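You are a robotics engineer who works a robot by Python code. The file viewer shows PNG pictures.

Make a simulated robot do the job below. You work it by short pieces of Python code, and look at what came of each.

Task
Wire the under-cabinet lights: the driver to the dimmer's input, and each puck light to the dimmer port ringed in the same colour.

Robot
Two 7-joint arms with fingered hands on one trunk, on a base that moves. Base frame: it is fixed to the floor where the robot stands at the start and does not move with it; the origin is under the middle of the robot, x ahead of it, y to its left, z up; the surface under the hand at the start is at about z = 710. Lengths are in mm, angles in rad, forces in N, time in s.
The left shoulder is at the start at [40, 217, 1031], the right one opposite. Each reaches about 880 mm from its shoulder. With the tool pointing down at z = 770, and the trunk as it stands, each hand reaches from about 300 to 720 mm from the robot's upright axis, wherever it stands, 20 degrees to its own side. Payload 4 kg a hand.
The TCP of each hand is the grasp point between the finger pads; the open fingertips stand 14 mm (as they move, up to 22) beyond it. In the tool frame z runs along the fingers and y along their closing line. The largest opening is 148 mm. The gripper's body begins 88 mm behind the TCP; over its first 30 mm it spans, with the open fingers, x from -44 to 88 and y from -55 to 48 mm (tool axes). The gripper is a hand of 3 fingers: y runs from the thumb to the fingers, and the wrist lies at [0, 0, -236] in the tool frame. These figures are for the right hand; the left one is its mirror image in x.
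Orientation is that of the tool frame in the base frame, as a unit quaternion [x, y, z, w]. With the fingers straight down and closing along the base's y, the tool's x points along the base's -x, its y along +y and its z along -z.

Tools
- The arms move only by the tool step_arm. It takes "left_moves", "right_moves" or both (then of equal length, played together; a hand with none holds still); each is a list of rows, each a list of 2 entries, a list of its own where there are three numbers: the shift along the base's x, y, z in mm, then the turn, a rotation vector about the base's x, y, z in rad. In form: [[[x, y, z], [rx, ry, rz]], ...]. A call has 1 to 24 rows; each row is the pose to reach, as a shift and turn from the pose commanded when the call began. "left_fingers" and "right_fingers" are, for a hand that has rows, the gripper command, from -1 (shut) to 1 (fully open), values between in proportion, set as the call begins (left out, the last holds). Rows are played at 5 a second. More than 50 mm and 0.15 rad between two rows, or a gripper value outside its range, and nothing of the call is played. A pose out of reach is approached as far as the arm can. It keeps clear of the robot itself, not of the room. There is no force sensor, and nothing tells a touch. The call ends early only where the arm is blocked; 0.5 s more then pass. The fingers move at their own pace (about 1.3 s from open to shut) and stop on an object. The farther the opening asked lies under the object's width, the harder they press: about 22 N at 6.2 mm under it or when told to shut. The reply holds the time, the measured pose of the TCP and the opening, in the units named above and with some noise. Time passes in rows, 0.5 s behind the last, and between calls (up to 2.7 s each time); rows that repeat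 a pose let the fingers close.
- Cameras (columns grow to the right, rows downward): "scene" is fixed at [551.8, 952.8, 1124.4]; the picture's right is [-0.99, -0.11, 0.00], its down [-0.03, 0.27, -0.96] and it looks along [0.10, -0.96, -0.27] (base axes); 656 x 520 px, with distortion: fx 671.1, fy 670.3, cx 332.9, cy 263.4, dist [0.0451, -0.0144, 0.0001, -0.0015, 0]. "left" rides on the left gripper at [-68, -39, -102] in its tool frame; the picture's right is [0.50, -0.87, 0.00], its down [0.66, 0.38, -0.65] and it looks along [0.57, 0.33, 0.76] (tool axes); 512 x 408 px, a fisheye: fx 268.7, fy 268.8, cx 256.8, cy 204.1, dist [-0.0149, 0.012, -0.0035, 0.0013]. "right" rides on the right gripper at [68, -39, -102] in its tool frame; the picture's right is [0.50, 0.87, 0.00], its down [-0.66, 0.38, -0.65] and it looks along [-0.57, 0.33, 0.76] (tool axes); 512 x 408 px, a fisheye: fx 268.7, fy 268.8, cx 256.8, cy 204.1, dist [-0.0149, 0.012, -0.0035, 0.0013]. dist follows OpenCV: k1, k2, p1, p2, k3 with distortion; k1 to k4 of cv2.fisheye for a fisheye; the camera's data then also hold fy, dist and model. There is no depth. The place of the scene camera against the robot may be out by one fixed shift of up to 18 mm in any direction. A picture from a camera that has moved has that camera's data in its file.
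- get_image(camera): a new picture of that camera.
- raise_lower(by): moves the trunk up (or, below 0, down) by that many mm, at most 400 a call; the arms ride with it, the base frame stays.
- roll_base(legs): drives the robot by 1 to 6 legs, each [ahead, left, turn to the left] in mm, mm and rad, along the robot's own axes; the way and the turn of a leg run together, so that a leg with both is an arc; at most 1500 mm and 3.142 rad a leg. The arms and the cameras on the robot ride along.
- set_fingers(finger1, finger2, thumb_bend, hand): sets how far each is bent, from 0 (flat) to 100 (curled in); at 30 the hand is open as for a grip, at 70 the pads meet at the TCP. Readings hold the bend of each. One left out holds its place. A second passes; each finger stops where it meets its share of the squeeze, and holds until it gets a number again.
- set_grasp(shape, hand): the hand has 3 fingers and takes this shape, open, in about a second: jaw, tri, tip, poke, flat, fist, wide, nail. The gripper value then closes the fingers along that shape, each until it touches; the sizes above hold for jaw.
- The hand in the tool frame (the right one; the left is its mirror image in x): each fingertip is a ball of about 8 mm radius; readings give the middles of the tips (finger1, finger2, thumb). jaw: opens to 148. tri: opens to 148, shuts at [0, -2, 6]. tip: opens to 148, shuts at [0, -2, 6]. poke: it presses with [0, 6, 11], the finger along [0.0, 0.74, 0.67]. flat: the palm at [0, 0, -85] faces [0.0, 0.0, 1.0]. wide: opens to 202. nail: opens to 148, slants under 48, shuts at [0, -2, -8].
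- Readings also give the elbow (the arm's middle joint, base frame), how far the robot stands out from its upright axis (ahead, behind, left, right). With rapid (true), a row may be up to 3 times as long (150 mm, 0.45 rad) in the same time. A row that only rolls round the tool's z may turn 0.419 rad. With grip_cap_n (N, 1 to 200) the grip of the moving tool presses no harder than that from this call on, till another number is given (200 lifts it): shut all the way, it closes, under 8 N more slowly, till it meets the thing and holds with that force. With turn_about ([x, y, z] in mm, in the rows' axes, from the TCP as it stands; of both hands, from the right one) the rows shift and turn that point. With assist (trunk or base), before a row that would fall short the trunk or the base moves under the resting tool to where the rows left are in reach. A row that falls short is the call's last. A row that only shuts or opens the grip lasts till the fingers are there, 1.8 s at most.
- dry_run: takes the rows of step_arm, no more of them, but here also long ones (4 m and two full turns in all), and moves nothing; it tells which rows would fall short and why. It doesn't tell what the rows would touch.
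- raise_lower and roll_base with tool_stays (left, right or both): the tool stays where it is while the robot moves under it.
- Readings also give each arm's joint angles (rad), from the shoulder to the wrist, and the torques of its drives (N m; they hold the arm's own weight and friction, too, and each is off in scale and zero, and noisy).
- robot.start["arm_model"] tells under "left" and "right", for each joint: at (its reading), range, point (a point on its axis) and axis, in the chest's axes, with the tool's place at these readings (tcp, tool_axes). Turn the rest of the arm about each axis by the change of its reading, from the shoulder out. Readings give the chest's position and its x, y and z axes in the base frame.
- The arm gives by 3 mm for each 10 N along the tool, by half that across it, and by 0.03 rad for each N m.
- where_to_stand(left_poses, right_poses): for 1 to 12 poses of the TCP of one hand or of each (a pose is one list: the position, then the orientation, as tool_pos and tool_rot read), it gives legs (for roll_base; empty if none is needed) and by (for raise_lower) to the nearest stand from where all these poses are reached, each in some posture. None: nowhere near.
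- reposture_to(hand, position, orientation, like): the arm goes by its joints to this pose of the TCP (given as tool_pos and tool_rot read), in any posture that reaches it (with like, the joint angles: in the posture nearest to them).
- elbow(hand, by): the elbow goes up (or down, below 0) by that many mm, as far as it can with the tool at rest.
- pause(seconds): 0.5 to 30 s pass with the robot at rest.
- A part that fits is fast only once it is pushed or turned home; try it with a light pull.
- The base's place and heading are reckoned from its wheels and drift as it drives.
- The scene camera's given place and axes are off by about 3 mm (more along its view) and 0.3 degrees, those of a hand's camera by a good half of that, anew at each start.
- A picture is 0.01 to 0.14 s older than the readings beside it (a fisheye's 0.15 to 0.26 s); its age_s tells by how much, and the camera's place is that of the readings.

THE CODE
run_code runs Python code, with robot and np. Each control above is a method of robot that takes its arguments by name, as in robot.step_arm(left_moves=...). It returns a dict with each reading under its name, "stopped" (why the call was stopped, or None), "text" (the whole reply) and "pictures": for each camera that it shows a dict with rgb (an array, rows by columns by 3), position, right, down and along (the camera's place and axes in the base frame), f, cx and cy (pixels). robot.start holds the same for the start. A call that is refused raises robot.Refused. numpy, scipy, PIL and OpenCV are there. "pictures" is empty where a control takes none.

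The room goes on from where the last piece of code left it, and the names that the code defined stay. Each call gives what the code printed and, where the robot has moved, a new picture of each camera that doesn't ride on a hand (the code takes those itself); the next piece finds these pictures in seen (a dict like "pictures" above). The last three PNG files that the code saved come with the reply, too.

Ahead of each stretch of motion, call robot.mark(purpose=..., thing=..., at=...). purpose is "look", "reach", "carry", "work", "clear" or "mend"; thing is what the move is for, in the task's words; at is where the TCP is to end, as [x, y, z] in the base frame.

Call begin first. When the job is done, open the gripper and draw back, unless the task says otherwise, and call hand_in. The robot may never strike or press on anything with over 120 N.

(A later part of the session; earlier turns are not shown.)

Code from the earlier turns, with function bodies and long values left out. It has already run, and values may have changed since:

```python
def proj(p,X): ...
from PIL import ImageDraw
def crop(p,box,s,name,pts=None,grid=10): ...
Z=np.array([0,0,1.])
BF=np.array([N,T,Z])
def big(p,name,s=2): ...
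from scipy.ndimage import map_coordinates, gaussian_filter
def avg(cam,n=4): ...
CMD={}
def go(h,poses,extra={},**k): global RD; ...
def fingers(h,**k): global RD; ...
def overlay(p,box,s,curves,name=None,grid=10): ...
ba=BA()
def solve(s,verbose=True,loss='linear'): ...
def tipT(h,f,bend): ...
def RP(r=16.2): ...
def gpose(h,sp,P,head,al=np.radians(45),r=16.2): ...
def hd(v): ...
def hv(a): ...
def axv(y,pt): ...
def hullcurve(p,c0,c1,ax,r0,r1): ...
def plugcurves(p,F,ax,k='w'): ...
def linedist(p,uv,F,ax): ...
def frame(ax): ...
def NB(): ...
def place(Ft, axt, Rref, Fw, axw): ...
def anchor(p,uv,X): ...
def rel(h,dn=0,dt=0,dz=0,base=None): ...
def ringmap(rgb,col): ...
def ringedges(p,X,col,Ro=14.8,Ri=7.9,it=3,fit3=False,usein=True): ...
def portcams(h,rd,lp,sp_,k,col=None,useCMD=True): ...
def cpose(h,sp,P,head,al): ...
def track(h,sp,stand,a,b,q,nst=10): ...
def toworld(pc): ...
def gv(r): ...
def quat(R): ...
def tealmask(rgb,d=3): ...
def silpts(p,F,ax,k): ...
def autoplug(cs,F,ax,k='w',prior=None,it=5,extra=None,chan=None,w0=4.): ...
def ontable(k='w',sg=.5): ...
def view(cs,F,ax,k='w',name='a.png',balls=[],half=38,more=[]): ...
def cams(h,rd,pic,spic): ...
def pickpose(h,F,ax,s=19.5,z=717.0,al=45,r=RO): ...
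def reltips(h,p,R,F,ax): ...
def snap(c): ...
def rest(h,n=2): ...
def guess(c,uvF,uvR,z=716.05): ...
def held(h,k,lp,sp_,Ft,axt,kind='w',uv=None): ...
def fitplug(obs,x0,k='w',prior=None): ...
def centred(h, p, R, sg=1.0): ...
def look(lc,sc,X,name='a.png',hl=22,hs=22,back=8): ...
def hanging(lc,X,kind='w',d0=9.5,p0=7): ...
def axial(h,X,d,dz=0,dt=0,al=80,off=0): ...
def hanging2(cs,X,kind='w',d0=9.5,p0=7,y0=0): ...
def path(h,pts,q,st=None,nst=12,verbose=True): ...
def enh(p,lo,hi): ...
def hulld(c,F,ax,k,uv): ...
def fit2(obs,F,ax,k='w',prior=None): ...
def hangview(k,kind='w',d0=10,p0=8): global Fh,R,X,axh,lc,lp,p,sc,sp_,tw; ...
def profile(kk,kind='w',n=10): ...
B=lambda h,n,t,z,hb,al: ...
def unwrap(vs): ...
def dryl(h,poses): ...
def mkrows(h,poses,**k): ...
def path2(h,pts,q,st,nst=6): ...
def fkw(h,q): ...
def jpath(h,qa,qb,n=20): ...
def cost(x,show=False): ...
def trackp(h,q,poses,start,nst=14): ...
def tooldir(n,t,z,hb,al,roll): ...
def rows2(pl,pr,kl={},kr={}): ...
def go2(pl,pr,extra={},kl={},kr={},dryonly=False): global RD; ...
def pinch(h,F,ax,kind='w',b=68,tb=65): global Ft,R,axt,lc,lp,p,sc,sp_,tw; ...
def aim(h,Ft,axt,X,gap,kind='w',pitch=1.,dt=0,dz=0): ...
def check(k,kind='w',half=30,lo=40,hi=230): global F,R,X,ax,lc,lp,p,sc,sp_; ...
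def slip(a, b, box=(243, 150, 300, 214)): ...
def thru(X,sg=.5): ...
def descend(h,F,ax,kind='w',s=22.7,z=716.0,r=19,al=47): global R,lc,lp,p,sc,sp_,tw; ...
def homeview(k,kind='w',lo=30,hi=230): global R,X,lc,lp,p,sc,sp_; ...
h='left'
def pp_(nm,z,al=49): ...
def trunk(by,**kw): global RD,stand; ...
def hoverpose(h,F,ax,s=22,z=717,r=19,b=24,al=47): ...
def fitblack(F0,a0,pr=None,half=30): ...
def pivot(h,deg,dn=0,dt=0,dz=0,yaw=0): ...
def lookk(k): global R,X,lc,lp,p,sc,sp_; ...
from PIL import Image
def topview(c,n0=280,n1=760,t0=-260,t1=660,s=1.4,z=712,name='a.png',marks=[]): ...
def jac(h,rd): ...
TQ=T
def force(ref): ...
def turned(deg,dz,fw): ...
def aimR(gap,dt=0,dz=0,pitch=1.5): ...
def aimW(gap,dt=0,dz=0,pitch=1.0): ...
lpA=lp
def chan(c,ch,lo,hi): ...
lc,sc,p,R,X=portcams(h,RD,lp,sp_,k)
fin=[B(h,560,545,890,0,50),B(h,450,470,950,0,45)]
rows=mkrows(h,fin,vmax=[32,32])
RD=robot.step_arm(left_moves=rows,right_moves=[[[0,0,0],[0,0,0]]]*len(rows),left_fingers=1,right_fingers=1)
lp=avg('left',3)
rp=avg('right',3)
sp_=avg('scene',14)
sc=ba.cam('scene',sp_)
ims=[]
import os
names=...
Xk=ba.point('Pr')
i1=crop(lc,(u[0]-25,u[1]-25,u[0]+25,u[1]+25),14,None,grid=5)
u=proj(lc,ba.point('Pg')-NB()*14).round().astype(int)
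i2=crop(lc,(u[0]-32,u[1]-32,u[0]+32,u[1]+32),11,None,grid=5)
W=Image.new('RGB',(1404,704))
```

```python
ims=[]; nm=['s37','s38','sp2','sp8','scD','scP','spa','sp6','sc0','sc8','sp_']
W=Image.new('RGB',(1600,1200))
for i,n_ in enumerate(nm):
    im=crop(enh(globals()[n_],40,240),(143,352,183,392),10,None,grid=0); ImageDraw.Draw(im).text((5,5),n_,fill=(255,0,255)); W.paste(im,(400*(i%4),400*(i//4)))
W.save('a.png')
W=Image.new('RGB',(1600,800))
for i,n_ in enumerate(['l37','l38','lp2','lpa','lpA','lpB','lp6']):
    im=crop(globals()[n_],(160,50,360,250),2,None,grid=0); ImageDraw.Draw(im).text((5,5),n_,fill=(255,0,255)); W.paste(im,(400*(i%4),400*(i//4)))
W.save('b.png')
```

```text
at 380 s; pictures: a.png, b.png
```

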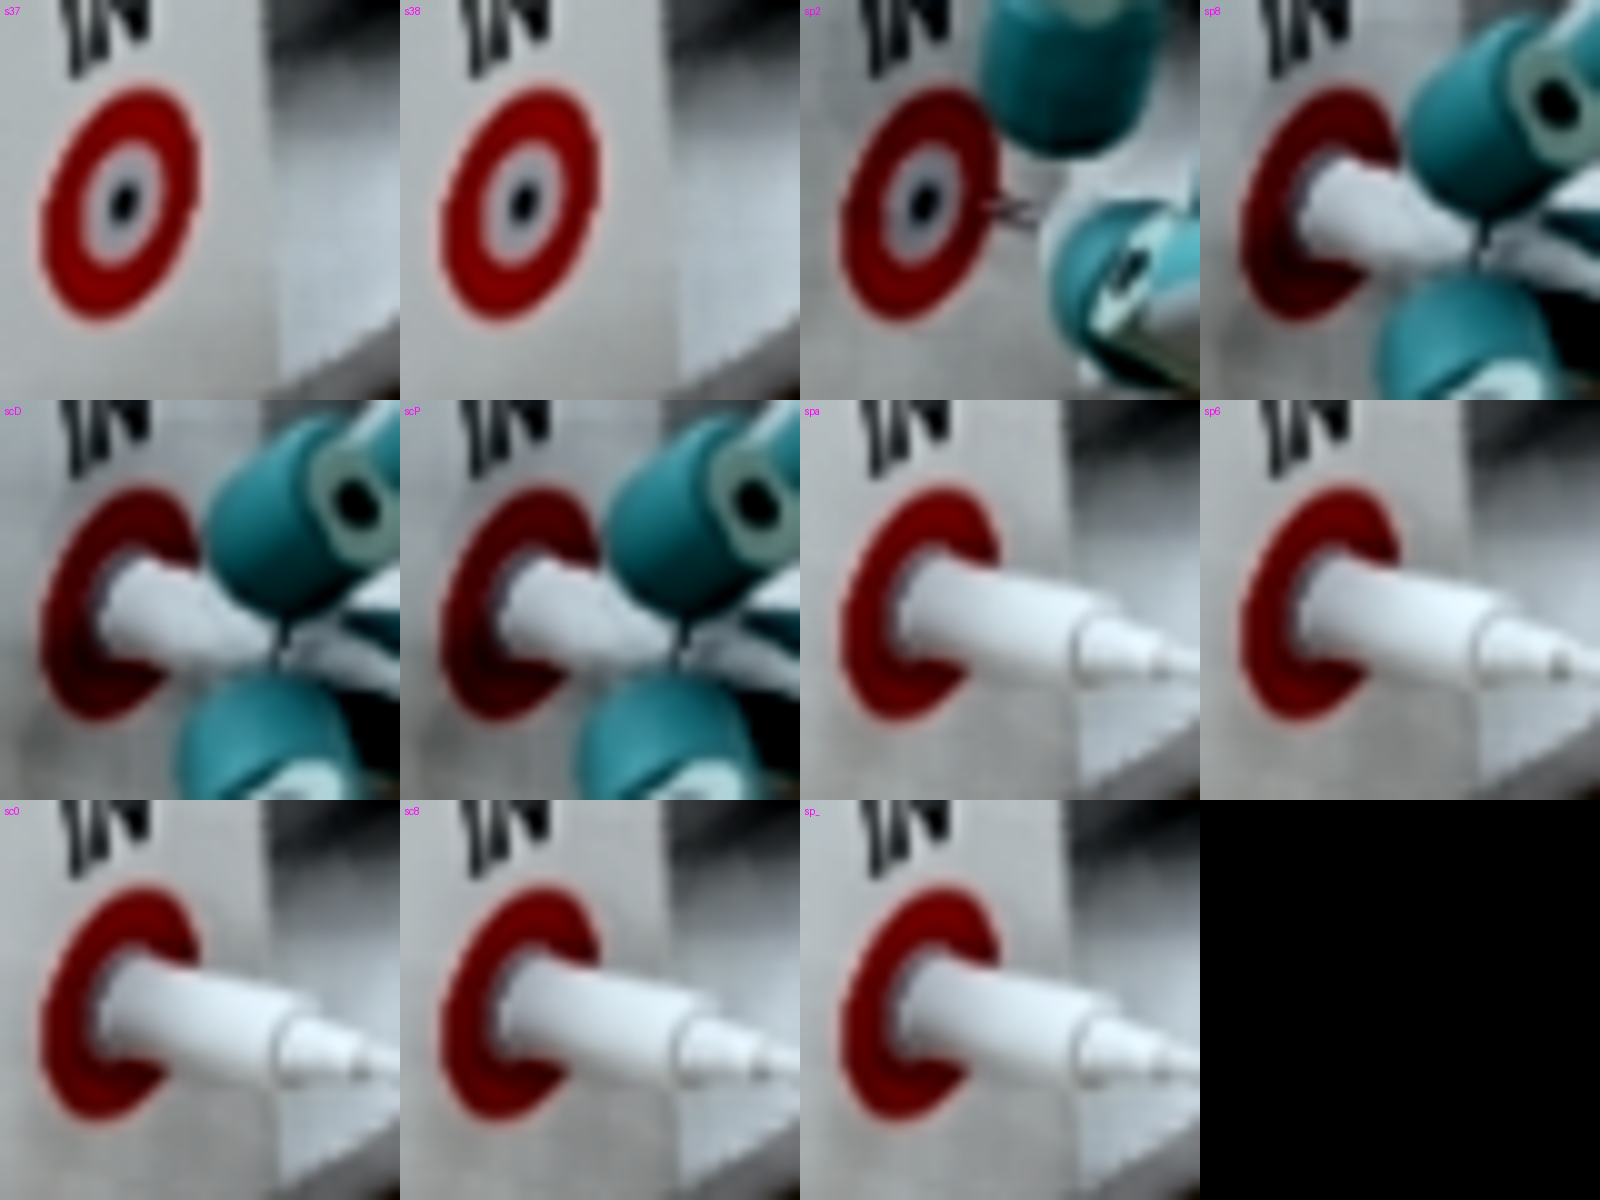

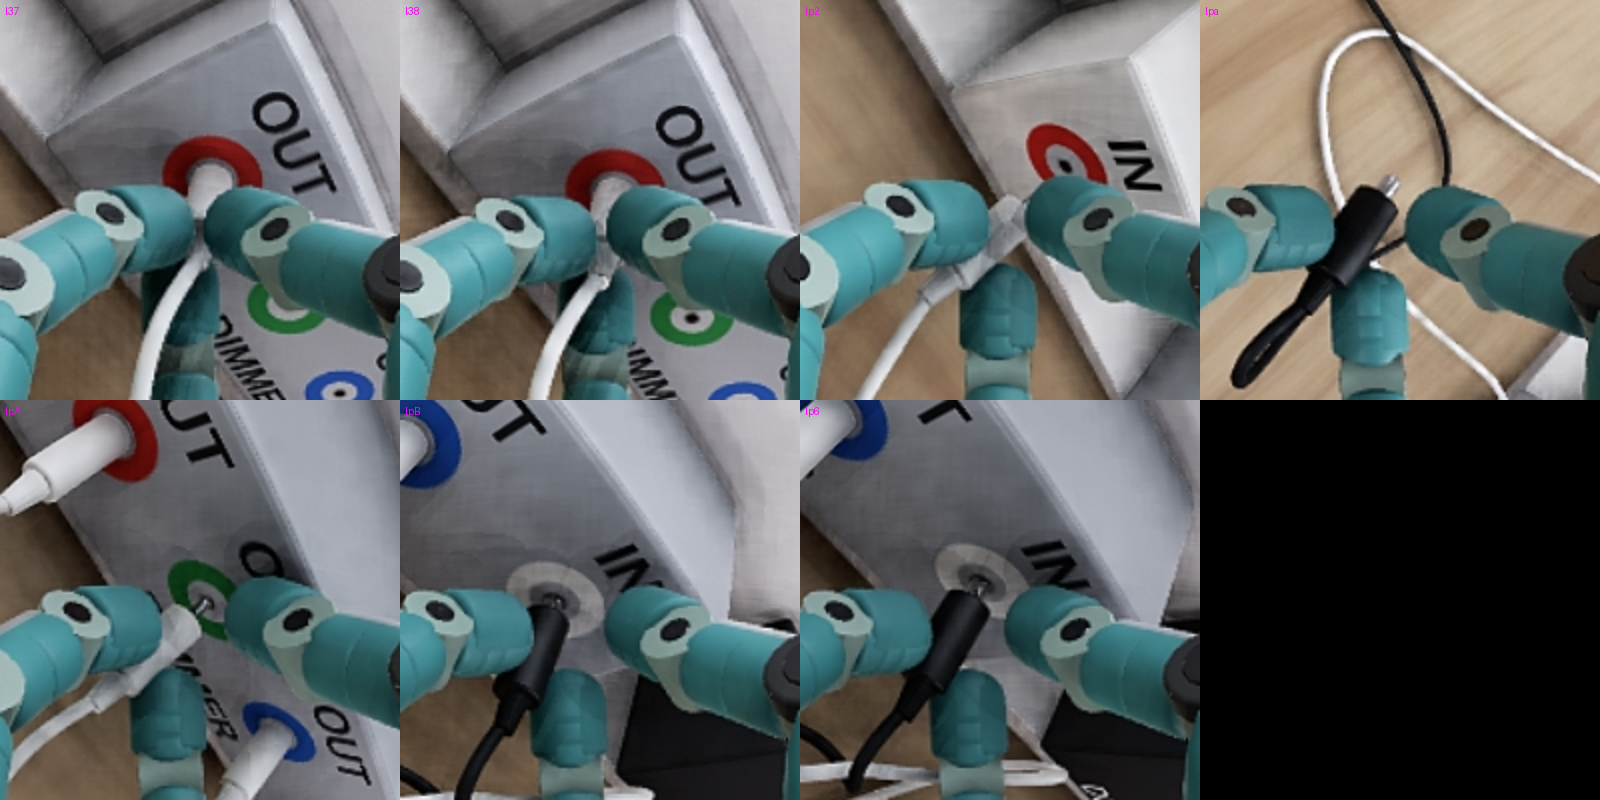

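```python
import os; print(len(os.listdir('pics')), sorted(os.listdir('pics'))[:10], sorted(os.listdir('pics'))[-10:])
W=Image.new('RGB',(1440,720))
W.paste(crop(lpA,(165,35,245,115),9,None,grid=5),(0,0)); W.paste(crop(lpA,(255,190,335,270),9,None,grid=5),(720,0)); W.save('a.png')
```

```text
5608 ['000_left.json', '000_left.png', '000_right.json', '000_right.png', '000_scene.json', '000_scene.png', '001_scene.json', '001_scene.png', '002_scene.json', '002_scene.png'] ['995_right.json', '995_right.png', '996_right.json', '996_right.png', '997_scene.json', '997_scene.png', '998_scene.json', '998_scene.png', '999_scene.json', '999_scene.png']
at 380 s; pictures: a.png
```

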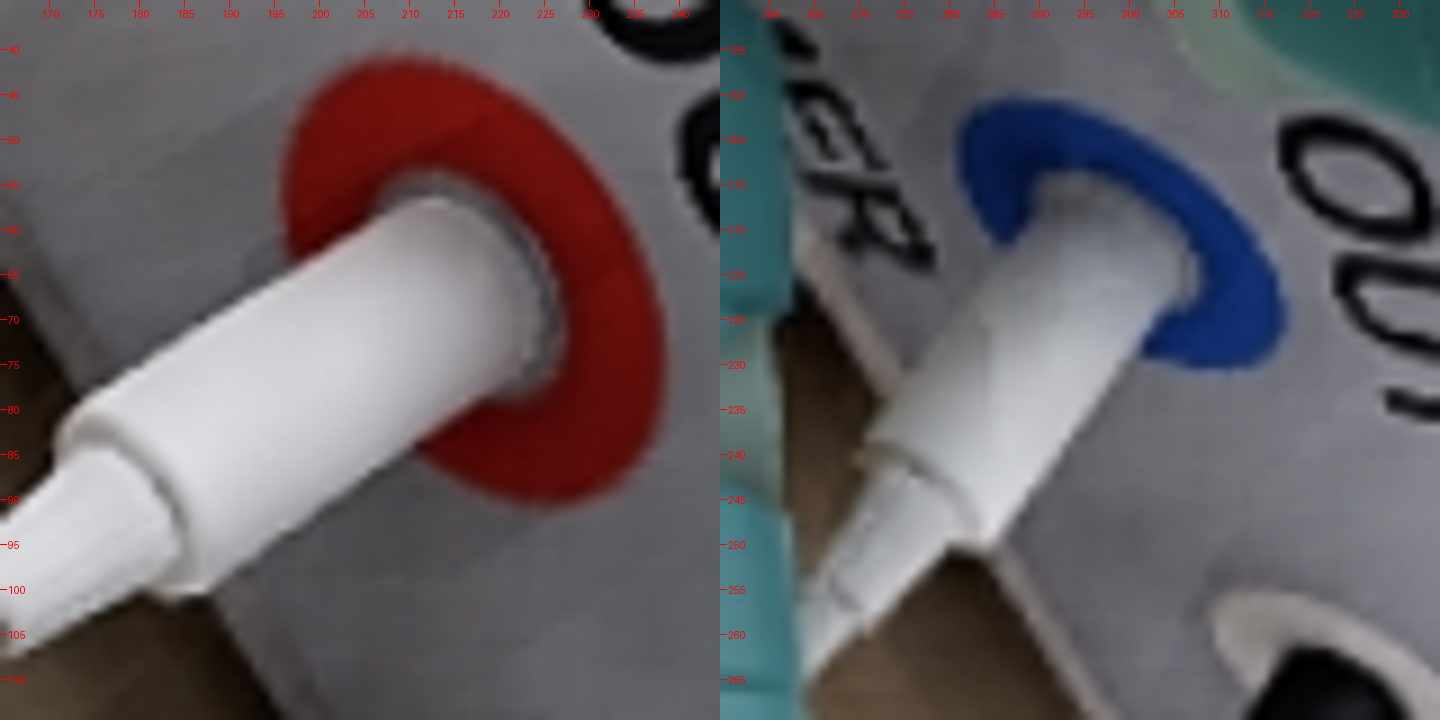

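```python
import json,re
fs=sorted([f for f in os.listdir('pics') if f.endswith('_scene.png')],key=lambda f:int(f.split('_')[0]))
print(len(fs),open('pics/'+fs[500].replace('.png','.json')).read()[:700])
fl=sorted([f for f in os.listdir('pics') if f.endswith('_left.png')],key=lambda f:int(f.split('_')[0]))
print(len(fl),open('pics/'+fl[200].replace('.png','.json')).read()[:900])
```

```text
1804 {"position": [551.7, 952.8, 1124.4], "right": [-0.9941, -0.1082, 0.0], "down": [-0.0295, 0.2707, -0.9622], "along": [0.1041, -0.9566, -0.2723], "f": 671.1, "cx": 332.9, "cy": 263.4, "fy": 670.3, "dist": [0.0451, -0.0144, 0.0001, -0.0015, 0], "model": "radial", "age_s": 0.095}
789 {"position": [668.8, -31.0, 855.1], "right": [0.036, -0.6084, 0.7928], "down": [-0.9446, -0.2798, -0.1718], "along": [0.3263, -0.7427, -0.5848], "f": 268.7, "cx": 256.8, "cy": 204.1, "fy": 268.8, "dist": [-0.0149, 0.012, -0.0035, 0.0013], "model": "fisheye", "age_s": 0.189}
at 380 s; pictures: none, as the robot has not moved
```

```python
def loadp(f):
    d=json.load(open('pics/'+f.replace('.png','.json'))); d={k_:(np.array(v_) if isinstance(v_,list) else v_) for k_,v_ in d.items()}
    d['rgb']=np.array(Image.open('pics/'+f).convert('RGB')); d['cam']=f.split('_')[1][:-4]; return d
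fh=sorted([f for f in os.listdir('pics') if f.endswith('_left.png') or f.endswith('_right.png')],key=lambda f:int(f.split('_')[0]))
meta=[(f,json.load(open('pics/'+f.replace('.png','.json')))) for f in fh]
groups=[]
for f,m in meta:
    c_=f.split('_')[1]; P_=np.array(m['position'])
    if groups and groups[-1][0]==c_ and np.linalg.norm(P_-np.mean(groups[-1][2],0))<2.5 and int(f.split('_')[0])-int(groups[-1][1][-1].split('_')[0])<8: groups[-1][1].append(f); groups[-1][2].append(P_)
    else: groups.append([c_,[f],[P_]])
print(len(groups))
for kk in ['Dr','Pr','Pb']:
    Xk=ba.point(kk); print(kk,[(i,g[1][0],len(g[1]),(BF@(np.mean(g[2],0)-Xk)).round(0).astype(int).tolist()) for i,g in enumerate(groups) if np.linalg.norm(np.mean(g[2],0)-Xk)<(260 if kk!='Dr' else 200)])
```

```text
184
Dr [(9, '032_left.png', 3, [-97, -43, 119]), (11, '044_left.png', 3, [-82, -29, 69]), (12, '052_left.png', 2, [-80, -28, 66]), (13, '058_left.png', 2, [-82, -28, 96]), (14, '064_left.png', 3, [-74, -72, 118]), (15, '072_left.png', 3, [-62, -75, 118]), (16, '080_left.png', 2, [-56, -74, 118]), (17, '086_left.png', 2, [-49, -73, 118]), (19, '095_left.png', 1, [-49, -73, 118]), (20, '102_left.png', 1, [-56, -76, 107]), (21, '107_left.png', 1, [-48, -78, 106]), (22, '118_left.png', 1, [-44, -79, 98]), (23, '123_left.png', 1, [-44, -92, 95]), (24, '128_left.png', 2, [-128, -69, 75]), (26, '143_left.png', 2, [-175, 41, 66]), (27, '155_left.png', 10, [-87, 71, 111]), (28, '180_left.png', 6, [-115, 74, 119]), (29, '194_left.png', 7, [-95, 70, 66]), (30, '219_left.png', 2, [-85, 69, 114]), (31, '226_left.png', 2, [-76, 69, 117]), (32, '233_left.png', 4, [-68, 69, 115]), (33, '248_left.png', 2, [-146, 68, 56]), (34, '256_left.png', 4, [-143, 66, 52]), (36, '272_left.png', 2, [-146, 66, 48]), (37, '280_left.png',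 2, [-145, 68, 53]), (38, '287_left.png', 2, [-138, 67, 51]), (39, '294_left.png', 2, [-133, 66, 52]), (40, '300_left.png', 6, [-130, 69, 53]), (59, '635_right.png', 3, [-87, -151, 65]), (60, '643_right.png', 3, [-85, -153, 66]), (61, '650_right.png', 6, [-91, -153, 74]), (62, '667_right.png', 6, [-86, -149, 66]), (89, '1152_left.png', 6, [-95, -103, 100]), (90, '1169_left.png', 6, [-90, -105, 102]), (91, '1186_left.png', 6, [-84, -104, 104]), (92, '1202_left.png', 6, [-84, -104, 104]), (93, '1219_left.png', 7, [-105, -102, 91]), (94, '1239_left.png', 7, [-103, -103, 93]), (95, '1259_left.png', 7, [-104, -105, 91]), (96, '1278_left.png', 8, [-104, -105, 91]), (97, '1298_left.png', 6, [-104, -105, 91]), (98, '1305_left.png', 7, [-108, -105, 92]), (105, '1449_left.png', 6, [-95, -99, 110]), (110, '1558_left.png', 6, [-110, -101, 101]), (111, '1575_left.png', 6, [-98, -103, 103]), (112, '1592_left.png', 6, [-94, -102, 104]), (113, '1609_left.png', 6, [-89, -101, 101]), (114, '1626_left.png', 6, [-83, -101, 100]), (115, '1642_left.png', 6, [-83, -101, 100]), (116, '1658_left.png', 6, [-83, -101, 100]), (117, '1675_left.png', 6, [-80, -98, 104]), (118, '1693_left.png', 6, [-86, -101, 101]), (151, '2320_left.png', 6, [-94, 10, 114]), (152, '2337_left.png', 6, [-94, 9, 111]), (153, '2354_left.png', 6, [-86, 10, 111]), (154, '2371_left.png', 6, [-90, 7, 108]), (155, '2387_left.png', 8, [-90, 7, 108]), (156, '2408_left.png', 6, [-92, 6, 108]), (157, '2424_left.png', 6, [-90, 8, 108]), (158, '2441_left.png', 6, [-144, 14, 57]), (159, '2458_left.png', 10, [-144, 13, 52]), (160, '2487_left.png', 12, [-144, 13, 52]), (161, '2518_left.png', 6, [-136, 11, 52]), (162, '2534_left.png', 6, [-128, 14, 54]), (163, '2562_left.png', 6, [-127, 13, 53]), (164, '2589_left.png', 6, [-127, 12, 52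]), (165, '2616_left.png', 6, [-126, 12, 53]), (166, '2643_left.png', 6, [-124, 11, 53])]
Pr [(11, '044_left.png', 3, [-82, -204, 69]), (12, '052_left.png', 2, [-80, -204, 66]), (13, '058_left.png', 2, [-81, -203, 96]), (26, '143_left.png', 2, [-175, -135, 66]), (27, '155_left.png', 10, [-87, -105, 111]), (28, '180_left.png', 6, [-114, -101, 119]), (29, '194_left.png', 7, [-95, -106, 66]), (30, '219_left.png', 2, [-84, -106, 114]), (31, '226_left.png', 2, [-76, -106, 117]), (32, '233_left.png', 4, [-68, -107, 115]), (33, '248_left.png', 2, [-145, -108, 56]), (34, '256_left.png', 4, [-143, -109, 52]), (36, '272_left.png', 2, [-146, -109, 48]), (37, '280_left.png', 2, [-145, -107, 53]), (38, '287_left.png', 2, [-137, -109, 51]), (39, '294_left.png', 2, [-132, -109, 52]), (40, '300_left.png', 6, [-129, -107, 53]), (43, '339_left.png', 7, [-93, 66, 114]), (44, '357_left.png', 6, [-86, 64, 110]), (45, '373_left.png', 6, [-80, 66, 110]), (46, '389_left.png', 6, [-80, 66, 110]), (47, '405_left.png', 6, [-146, 68, 53]), (48, '422_left.png', 6, [-145, 68, 54]), (49, '438_left.png', 6, [-131, 68, 53]), (50, '474_left.png', 3, [-130, 67, 54]), (51, '504_left.png', 6, [-151, 67, 91]), (151, '2320_left.png', 6, [-94, -165, 114]), (152, '2337_left.png', 6, [-94, -167, 111]), (153, '2354_left.png', 6, [-86, -166, 111]), (154, '2371_left.png', 6, [-90, -168, 108]), (155, '2387_left.png', 8, [-90, -168, 108]), (156, '2408_left.png', 6, [-91, -169, 108]), (157, '2424_left.png', 6, [-90, -168, 108]), (158, '2441_left.png', 6, [-143, -161, 57]), (159, '2458_left.png', 10, [-144, -163, 52]), (160, '2487_left.png', 12, [-144, -163, 52]), (161, '2518_left.png', 6, [-135, -164, 52]), (162, '2534_left.png', 6, [-127, -162, 54]), (163, '2562_left.png', 6, [-127, -163, 53]), (164, '2589_left.png',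 6, [-126, -163, 52]), (165, '2616_left.png', 6, [-126, -164, 53]), (166, '2643_left.png', 6, [-123, -164, 53]), (171, '2748_left.png', 6, [-92, 199, 110]), (172, '2775_left.png', 6, [-88, 195, 109]), (173, '2792_left.png', 6, [-84, 194, 110]), (174, '2809_left.png', 6, [-80, 194, 109]), (175, '2827_left.png', 6, [-78, 195, 108]), (176, '2844_left.png', 6, [-129, 196, 78]), (177, '2860_left.png', 6, [-144, 198, 53]), (178, '2876_left.png', 6, [-144, 198, 53]), (179, '2892_left.png', 6, [-139, 198, 54]), (180, '2909_left.png', 6, [-130, 197, 56])]
Pb [(78, '943_right.png', 6, [-93, -69, 113]), (79, '960_right.png', 6, [-81, -70, 109]), (80, '977_right.png', 6, [-72, -70, 112]), (81, '994_right.png', 6, [-71, -70, 112]), (82, '1012_right.png', 6, [-145, -70, 57]), (83, '1030_right.png', 6, [-142, -68, 53]), (84, '1046_right.png', 6, [-124, -68, 54]), (85, '1073_right.png', 6, [-151, -70, 95])]
at 380 s; pictures: none, as the robot has not moved
```

```python
def gavg(i):
    ps=[loadp(f) for f in groups[i][1]]; q=dict(ps[-1]); q['rgb']=np.mean([x['rgb'] for x in ps[len(ps)//2:]],0).round().astype(np.uint8)
    for k_ in('position','right','down','along'): q[k_]=np.mean([x[k_] for x in ps],0)
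    return q
def portpic(i,kk,ov=False,half=20,back=6):
    c=gavg(i); Xk=ba.point(kk); hh=c['cam']
    pr_,Rr_=None,None
    try:
        uv,rr,n_,sd=ringedges(c,Xk,{'g':'g','r':'r','b':'b'}[kk[1]],it=5); c=anchor(c,uv,Xk)
    except Exception as e: print('ring fail',i,e); rr=n_=sd=None
    u=proj(c,Xk-NB()*back); hp=int(half*c['f']/np.linalg.norm(Xk-c['position'])); box=(int(u[0])-hp,int(u[1])-hp,int(u[0])+hp,int(u[1])+hp)
    im=overlay(enh(c,20,230),box,8,plugcurves(c,Xk,NB(),'w') if ov else []).resize((480,480)); ImageDraw.Draw(im).text((5,465),f'{i} {kk} {rr} {n_}',fill=(255,255,0)); return im,c
print([(i,g[1][0],(BF@(np.mean(g[2],0)-ba.point('Dg'))).round(0).astype(int).tolist()) for i,g in enumerate(groups) if 166<=i<=170 or i>=180])
L=[(49,'Pr'),(50,'Pr'),(51,'Pr'),(181,'Pg'),(39,'Dr'),(40,'Dr'),(167,'Dr'),(167,'Dg'),(84,'Pb'),(85,'Pb'),(160,'Dr'),(153,'Db')]
W=Image.new('RGB',(1920,1440))
for j,(i,kk) in enumerate(L): W.paste(portpic(i,kk)[0],(480*(j%4),480*(j//4)))
W.save('a.png')
```

```text
[(166, '2643_left.png', [-124, 66, 53]), (167, '2679_left.png', [-167, 63, 181]), (168, '2707_left.png', [-478, -108, 85]), (169, '2718_left.png', [-479, -86, 67]), (170, '2735_left.png', [-479, -86, 82]), (180, '2909_left.png', [-131, 427, 56]), (181, '2937_left.png', [-172, 422, 171]), (182, '2975_left.png', [-337, 298, 299]), (183, '2978_right.png', [-307, -557, 303])]
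at 380 s; pictures: a.png
```

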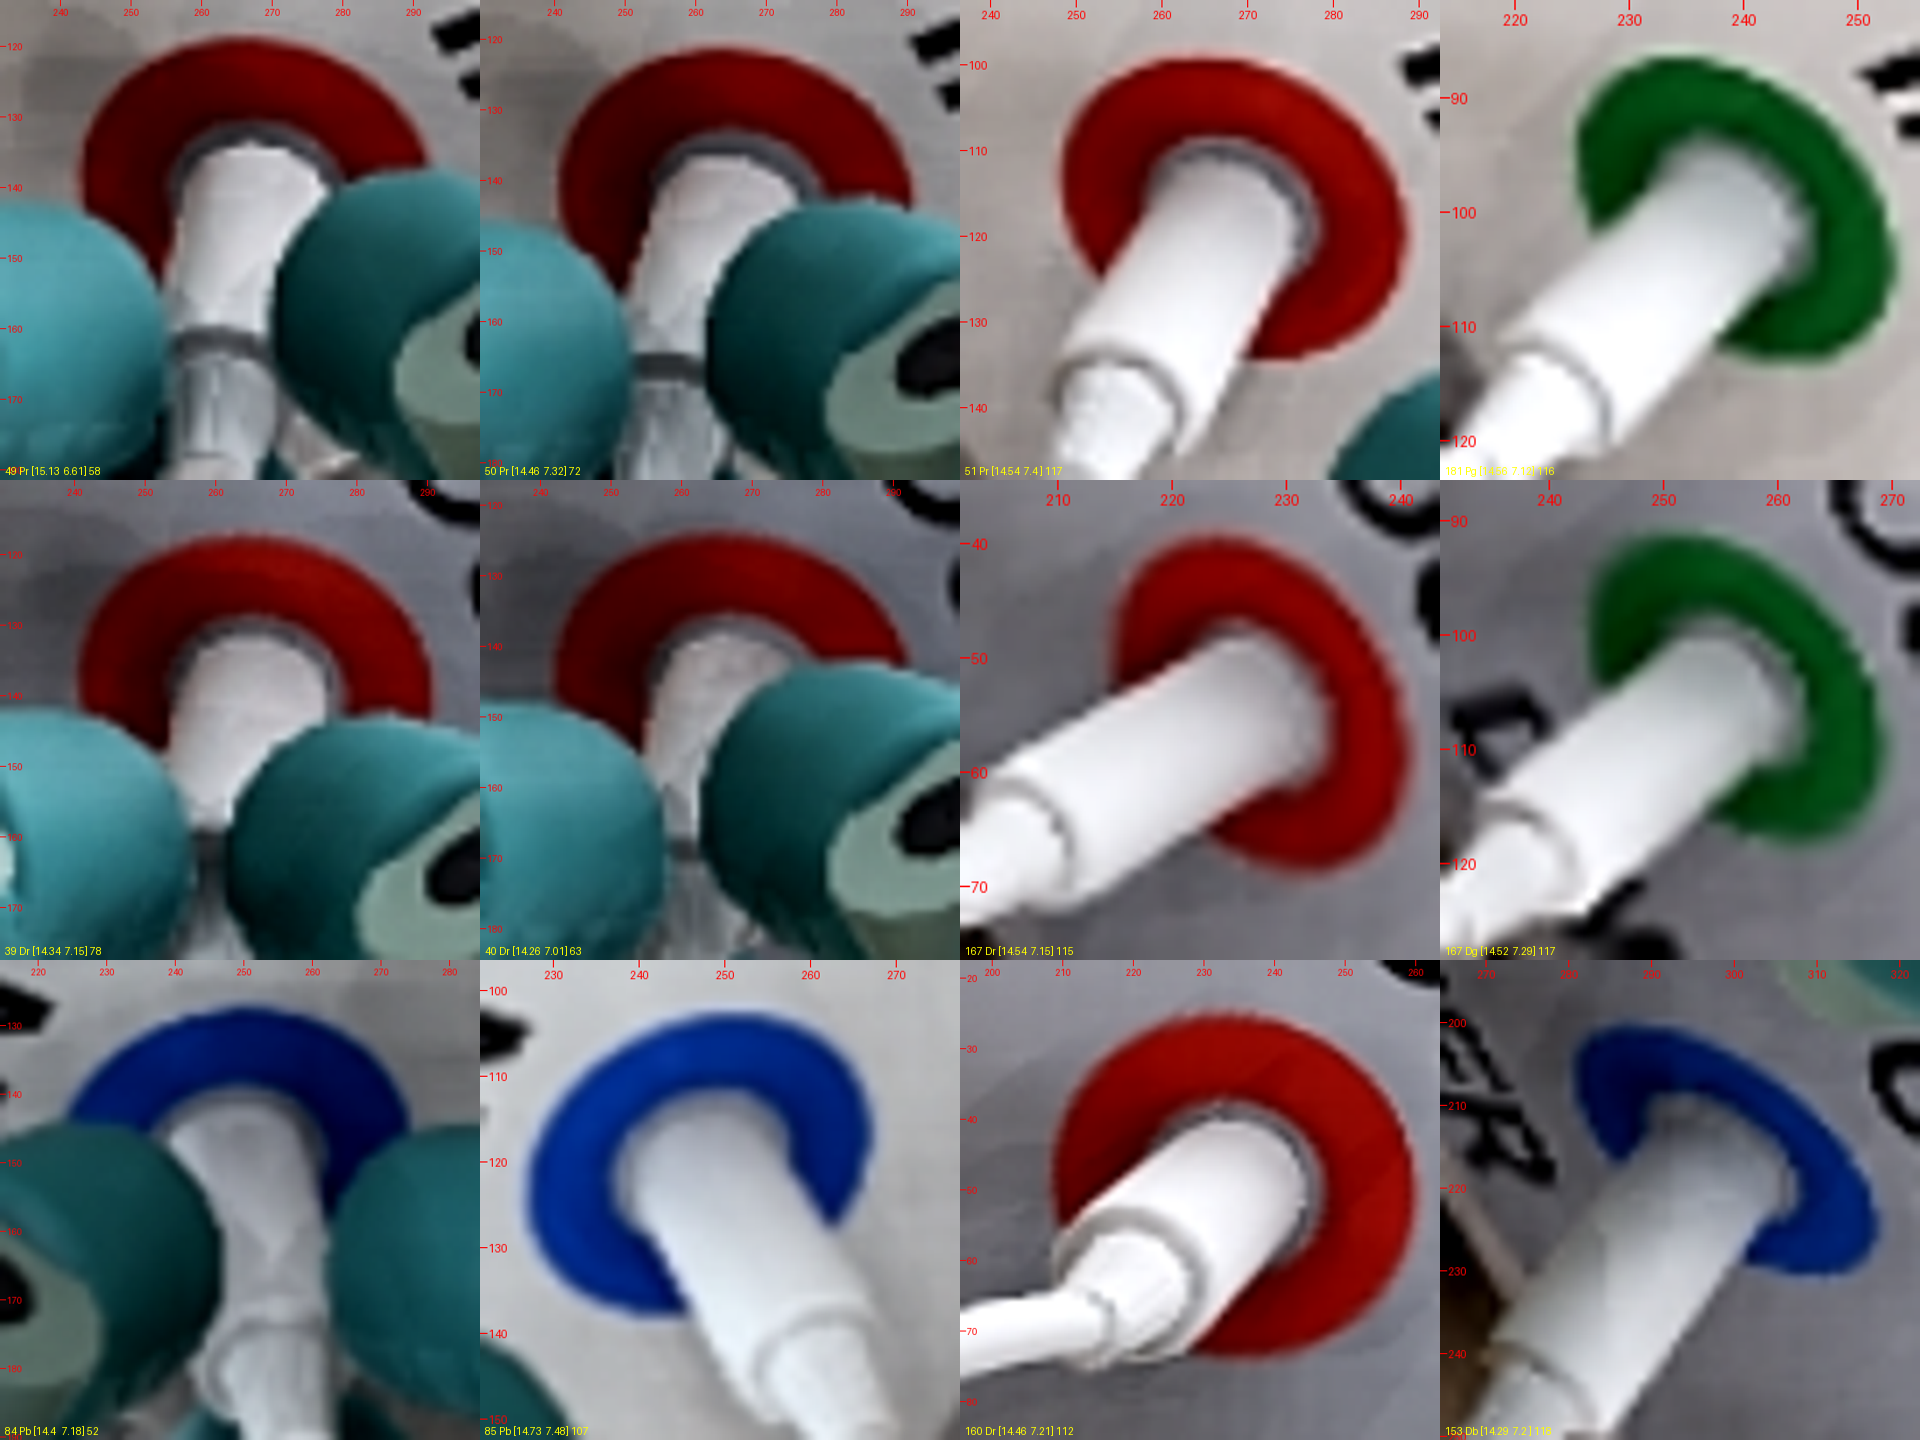

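```python
def hprof(i,kk):
    _,c=portpic(i,kk); Xk=ba.point(kk); ds=np.arange(-5,40,.1); v_=c['position']-Xk; al_=-(v_@NB()); v_=v_-NB()*(v_@NB()); pe=np.linalg.norm(v_); e=v_/pe; e2=np.cross(NB(),e)
    g=c['rgb'].astype(float).mean(2); out=[]
    for rr,rng,mode in[(5.75,(-1.0,5),'rise'),(4.3,(22,31),'dip')]:
        vs=[]
        for an in np.radians([-25,-12,0,12,25]):
            uv=proj(c,Xk+(e*np.cos(an)+e2*np.sin(an))*rr-ds[:,None]*NB()); vs.append(map_coordinates(g,[uv[:,1],uv[:,0]],order=3))
        v=np.mean(vs,0); m=(ds>rng[0])&(ds<rng[1])
        if mode=='rise': gr=np.gradient(v,.1); j=np.argmax(np.where(m,gr,-1e9)); out.append((round(ds[j],1),round(gr[j])))
        else: j=np.argmin(np.where(m,v,1e9)); out.append(round(ds[j],1))
    print(i,kk,'front',out[0],'crease',out[1],'ratio',round(al_/pe,2))
for i,kk in [(49,'Pr'),(50,'Pr'),(51,'Pr'),(181,'Pr'),(181,'Pg'),(39,'Dr'),(40,'Dr'),(151,'Dr'),(153,'Dr'),(157,'Dr'),(160,'Dr'),(167,'Dr'),(167,'Dg'),(166,'Dg'),(165,'Dg'),(84,'Pb'),(85,'Pb'),(153,'Db'),(157,'Db'),(111,'Db'),(115,'Db')]: hprof(i,kk)
```

```text
49 Pr front (np.float64(-0.1), 83) crease 24.9 ratio 1.57
50 Pr front (np.float64(1.9), 57) crease 28.2 ratio 1.53
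51 Pr front (np.float64(1.5), 46) crease 26.9 ratio 1.33
181 Pr front (np.float64(1.7), 46) crease 27.3 ratio 0.67
181 Pg front (np.float64(0.4), 37) crease 26.2 ratio 0.95
39 Dr front (np.float64(0.9), 39) crease 30.0 ratio 1.61
40 Dr front (np.float64(1.3), 27) crease 27.6 ratio 1.54
151 Dr front (np.float64(0.1), 47) crease 25.8 ratio 0.82
153 Dr front (np.float64(-0.0), 57) crease 25.8 ratio 0.79
157 Dr front (np.float64(0.2), 70) crease 25.8 ratio 0.84
160 Dr front (np.float64(-0.3), 38) crease 26.0 ratio 2.69
167 Dr front (np.float64(-0.9), 28) crease 25.9 ratio 0.92
167 Dg front (np.float64(1.2), 37) crease 26.8 ratio 0.88
166 Dg front (np.float64(1.0), 63) crease 27.2 ratio 1.46
165 Dg front (np.float64(4.7), 67) crease 22.1 ratio 1.52
84 Pb front (np.float64(0.2), 23) crease 26.8 ratio 1.46
85 Pb front (np.float64(0.4), 20) crease 27.3 ratio 1.28
153 Db front (np.float64(-0.9), 31) crease 26.3 ratio 0.55
157 Db front (np.float64(-0.9), 32) crease 31.0 ratio 0.58
111 Db front (np.float64(0.4), 57) crease 26.5 ratio 0.97
115 Db front (np.float64(0.4), 44) crease 26.3 ratio 0.85
at 380 s; pictures: none, as the robot has not moved
```

```python
k='Pr'; X=ba.point(k); offH=BF.T@np.array([0,-0.4,0])
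ap=[B(h,600,470,845,0,56),axial(h,X,46,34,al=66,off=offH),axial(h,X,33,10,al=75,off=offH),axial(h,X,25,0,al=82.5,off=offH)]
dryl(h,ap+[axial(h,X,17,0,al=82.5)])
print(len(mkrows(h,ap,vmax=[32,18,8,4],wmax=.07)))
robot.mark(purpose='mend',thing="the red puck light's plug, which stands slightly proud",at=[float(x) for x in ap[-1][0]])
go(h,ap,extra={h+'_fingers':gv(26)},vmax=[32,18,8,4],wmax=.07)
print(BF@np.array(RD['left_elbow']))
homeview(k,lo=30)
```

```text
every row is in reach
22
left stopped None pos [826.8 207.9 763. ] err(n,t,z) [-1.37 -0.32  0.29] roterr [-0.95 -0.09 -2.81] q [0.646, 0.855, -1.012, 1.445, -0.6, -0.581, -1.114] bend [61.0, 61.0, 60.0]
[231.32 572.63 882.3 ]
ring [261.02 146.47] [14.58  7.32] 105 0.41
cam shift [-0.11 -0.02 -0.26]
[[-29.0, 21.1, -13.0], [-27.8, -22.8, -13.0], [-22.1, -0.9, 25.6]]
box (207, 104, 311, 208) 7
box (139, 351, 183, 395) 16
Pr [(-4, 39), (-3, 46), (-2, 59), (-1, 72), (0, 85), (1, 114), (2, 148), (3, 164), (4, 166), (5, 166), (22, 203), (23, 204), (24, 206), (25, 208), (26, 205), (27, 184), (28, 168), (29, 183), (30, 198), (31, 199), (32, 199)]
at 385 s; pictures: scene, a.png
```

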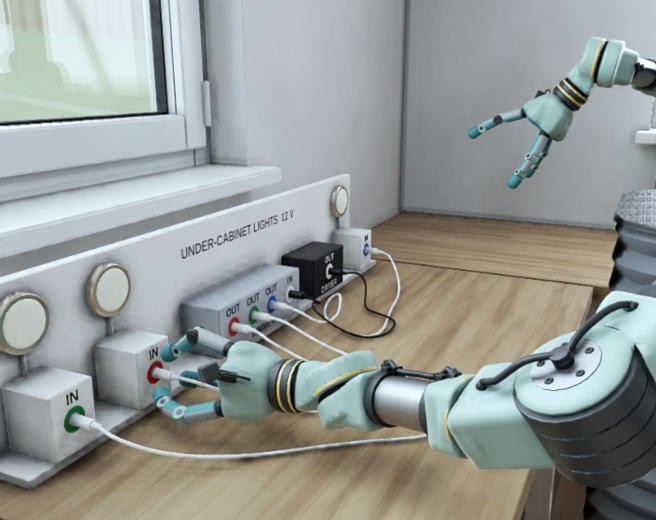

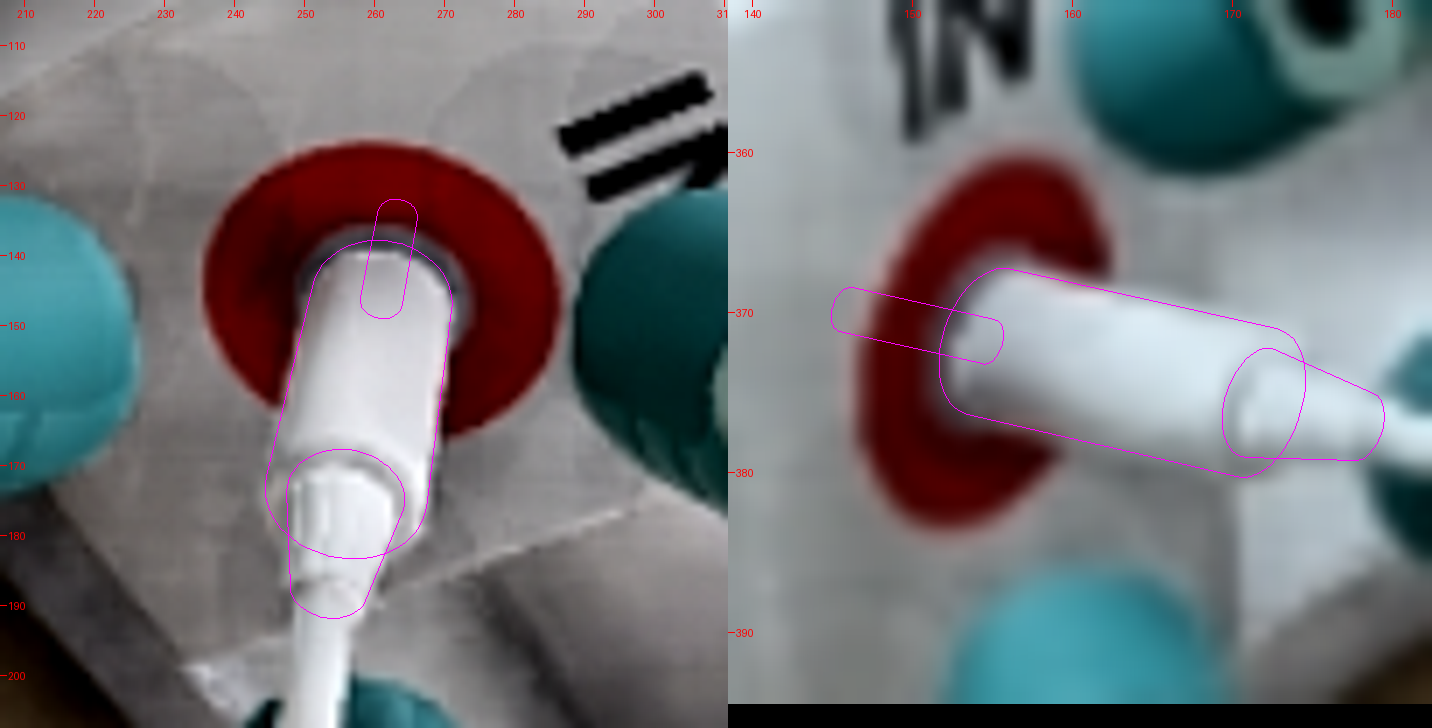

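```python
g1=axial(h,X,21.5,0,al=82.5,off=BF.T@np.array([0,0.1,0])); g2=axial(h,X,15,0.6,al=82.5,off=BF.T@np.array([0,0.1,0]))
robot.mark(purpose='mend',thing="press the red puck light's plug fully home",at=[float(x) for x in g2[0]])
go(h,[g1],vmax=3)
TQ['free']=RD[h+'_joint torques']
fingers(h,finger1=72,finger2=72,thumb_bend=69.5)
print(force(TQ['free']))
homeview(k,lo=30)
```

```text
left stopped None pos [831.5 207.3 762.9] err(n,t,z) [-0.24  0.16  0.19] roterr [-0.95 -0.09 -2.81] q [0.654, 0.848, -1.011, 1.426, -0.607, -0.569, -1.114] bend [61.0, 61.0, 60.0]
[68.0, 67.0, 70.0] [[-10.6, 4.8, 6.6], [10.9, 5.6, 7.2], [-0.1, -11.9, 7.7]] None
[-1.8  0.8  0.9]
ring [261.31 151.91] [14.72  7.58] 36 0.1
cam shift [ 0.36  0.85 -0.21]
[[-22.3, 11.3, -4.7], [-21.7, -10.2, -5.6], [-19.0, 0.8, 11.7]]
box (206, 109, 312, 215) 7
box (139, 351, 183, 395) 16
Pr [(-4, 27), (-3, 33), (-2, 45), (-1, 56), (0, 72), (1, 107), (2, 147), (3, 164), (4, 164), (5, 161), (22, 137), (23, 139), (24, 140), (25, 144), (26, 141), (27, 122), (28, 114), (29, 138), (30, 157), (31, 159), (32, 160)]
at 388 s; pictures: scene, a.png
```

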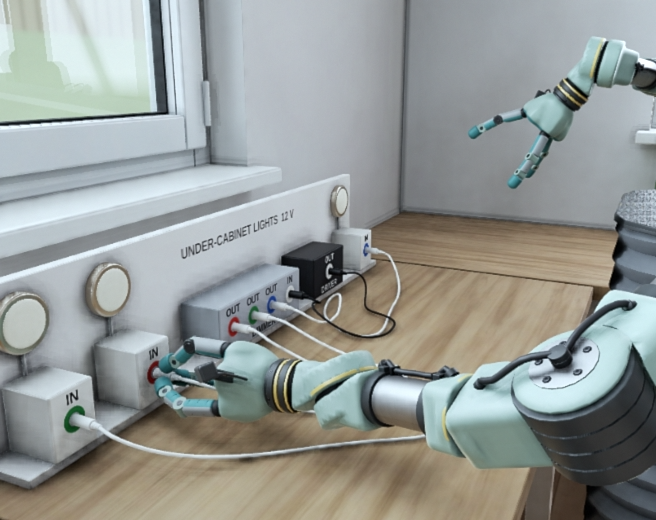

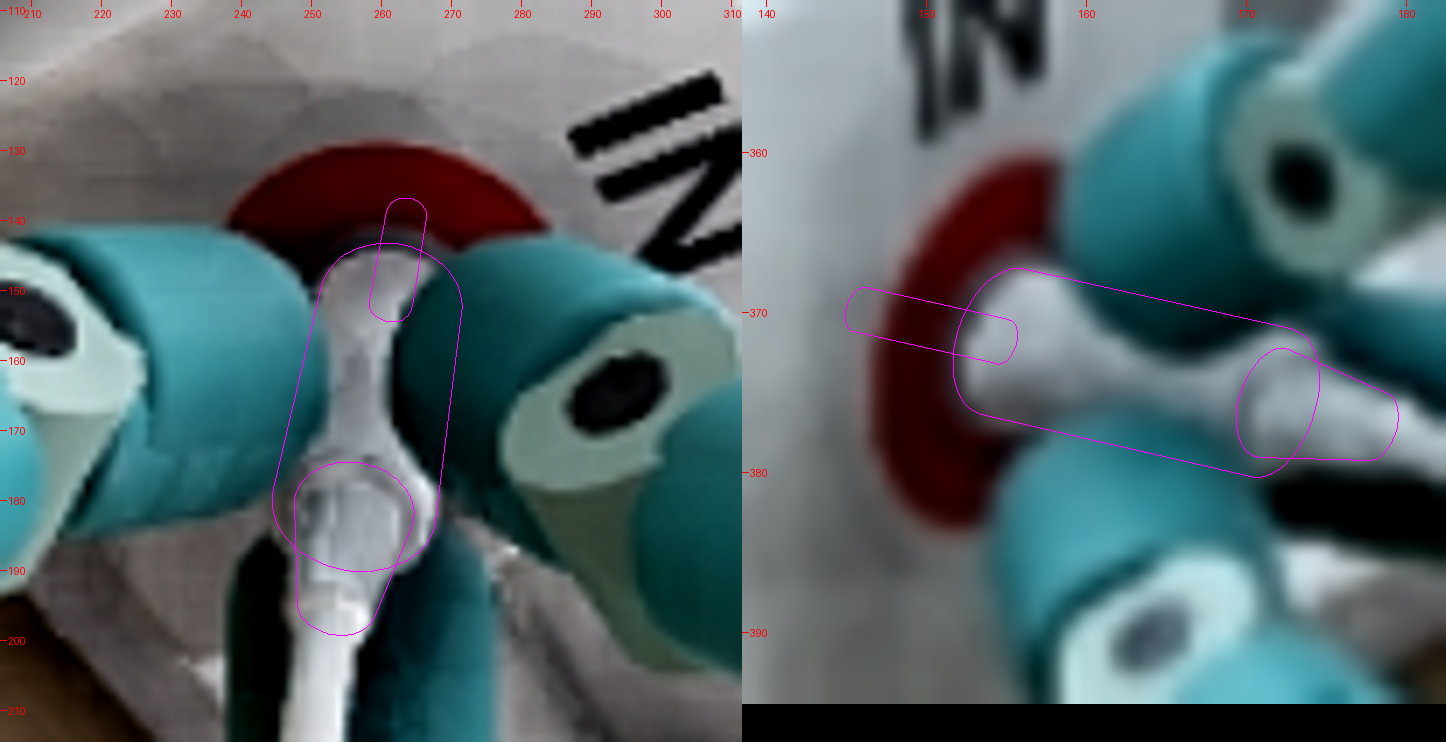

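```python
g2=(CMD[h][0]+NB()*7.5+Z*0.3,CMD[h][1])
go(h,[g2],vmax=2.5)
print(force(TQ['free']))
homeview(k,lo=30)
```

```text
left stopped None pos [835.3 204.9 762.2] err(n,t,z) [-3.35 -0.87 -0.81] roterr [-0.4   2.98 -1.69] q [0.667, 0.834, -1.014, 1.401, -0.613, -0.555, -1.115] bend [68.0, 67.0, 69.0]
[ 6.3 -1.   0.7]
ring [261.73 156.7 ] [15.26  6.74] 25 0.12
cam shift [ 0.16  0.93 -0.83]
[[-16.5, 11.1, -5.8], [-15.9, -8.7, -7.1], [-13.4, 0.5, 10.6]]
box (204, 112, 314, 222) 6
box (139, 351, 183, 395) 16
Pr [(-4, 20), (-3, 23), (-2, 31), (-1, 52), (0, 84), (1, 112), (2, 118), (3, 113), (4, 111), (5, 111), (22, 132), (23, 143), (24, 153), (25, 155), (26, 148), (27, 139), (28, 143), (29, 154), (30, 150), (31, 139), (32, 138)]
at 389 s; pictures: scene, a.png
```

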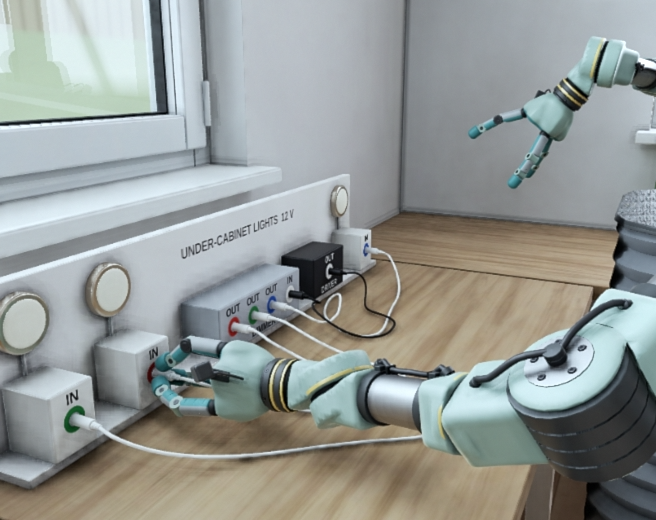

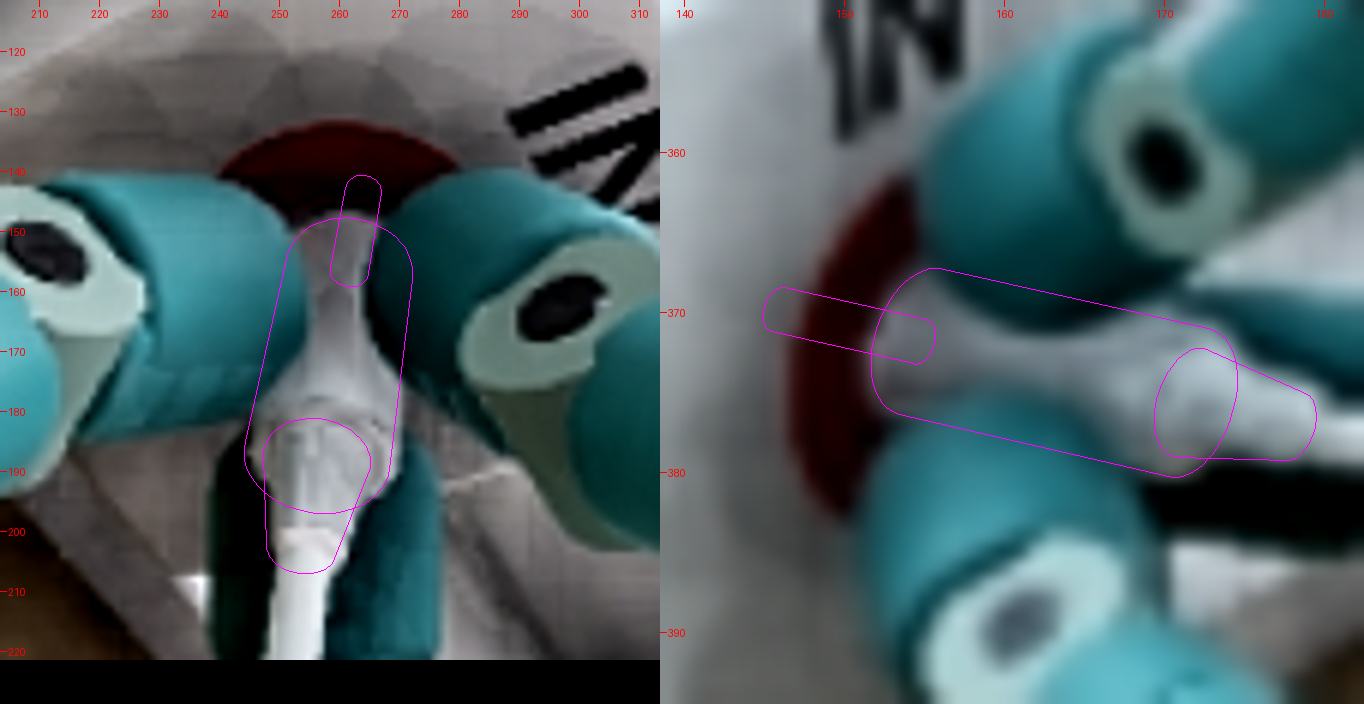

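```python
b1=(CMD[h][0]-NB()*2.5,CMD[h][1])
wd=[b1,axial(h,X,30,3,al=80),axial(h,X,48,30,al=68)]
robot.mark(purpose='clear',thing="the red puck light's plug",at=[float(x) for x in wd[-1][0]])
go(h,wd,extra={h+'_fingers':gv(26)},vmax=[1,7,12],wmax=.08)
homeview(k,lo=30)
for kk in ['Pg','Dr','Dg','Db']: profile(kk,'w')
```

```text
left stopped None pos [807.9 216.5 793.3] err(n,t,z) [ 0.56  1.2  -0.87] roterr [-2.67 -1.58 -1.8 ] q [0.937, 1.026, -1.295, 1.686, 0.164, -0.749, -1.492] bend [60.0, 60.0, 61.0]
ring [244.38 136.14] [14.83  7.35] 111 0.42
cam shift [0.67 0.89 0.3 ]
[[-53.6, 23.6, 17.2], [-52.6, -22.1, 18.0], [-38.5, 1.6, 53.8]]
box (195, 101, 281, 187) 8
box (139, 351, 183, 395) 16
Pr [(-4, 49), (-3, 57), (-2, 75), (-1, 102), (0, 130), (1, 144), (2, 148), (3, 155), (4, 162), (5, 168), (22, 175), (23, 137), (24, 127), (25, 134), (26, 140), (27, 144), (28, 149), (29, 153), (30, 152), (31, 134), (32, 99)]
Pg [(-4, 42), (-3, 41), (-2, 60), (-1, 94), (0, 112), (1, 121), (2, 131), (3, 140), (4, 148), (5, 156), (22, 221), (23, 224), (24, 226), (25, 224), (26, 209), (27, 184), (28, 188), (29, 213), (30, 223), (31, 224), (32, 223)]
Dr [(-4, 64), (-3, 64), (-2, 64), (-1, 63), (0, 63), (1, 63), (2, 62), (3, 61), (4, 61), (5, 61), (22, 148), (23, 149), (24, 147), (25, 142), (26, 137), (27, 132), (28, 126), (29, 122), (30, 124), (31, 126), (32, 126)]
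Dg [(-4, 212), (-3, 212), (-2, 212), (-1, 212), (0, 212), (1, 211), (2, 211), (3, 211), (4, 211), (5, 211), (22, 200), (23, 197), (24, 195), (25, 193), (26, 190), (27, 189), (28, 186), (29, 184), (30, 181), (31, 179), (32, 175)]
Db [(-4, 206), (-3, 206), (-2, 206), (-1, 206), (0, 206), (1, 205), (2, 204), (3, 204), (4, 203), (5, 203), (22, 155), (23, 143), (24, 138), (25, 132), (26, 116), (27, 95), (28, 88), (29, 118), (30, 171), (31, 209), (32, 217)]
at 392 s; pictures: scene, a.png
```

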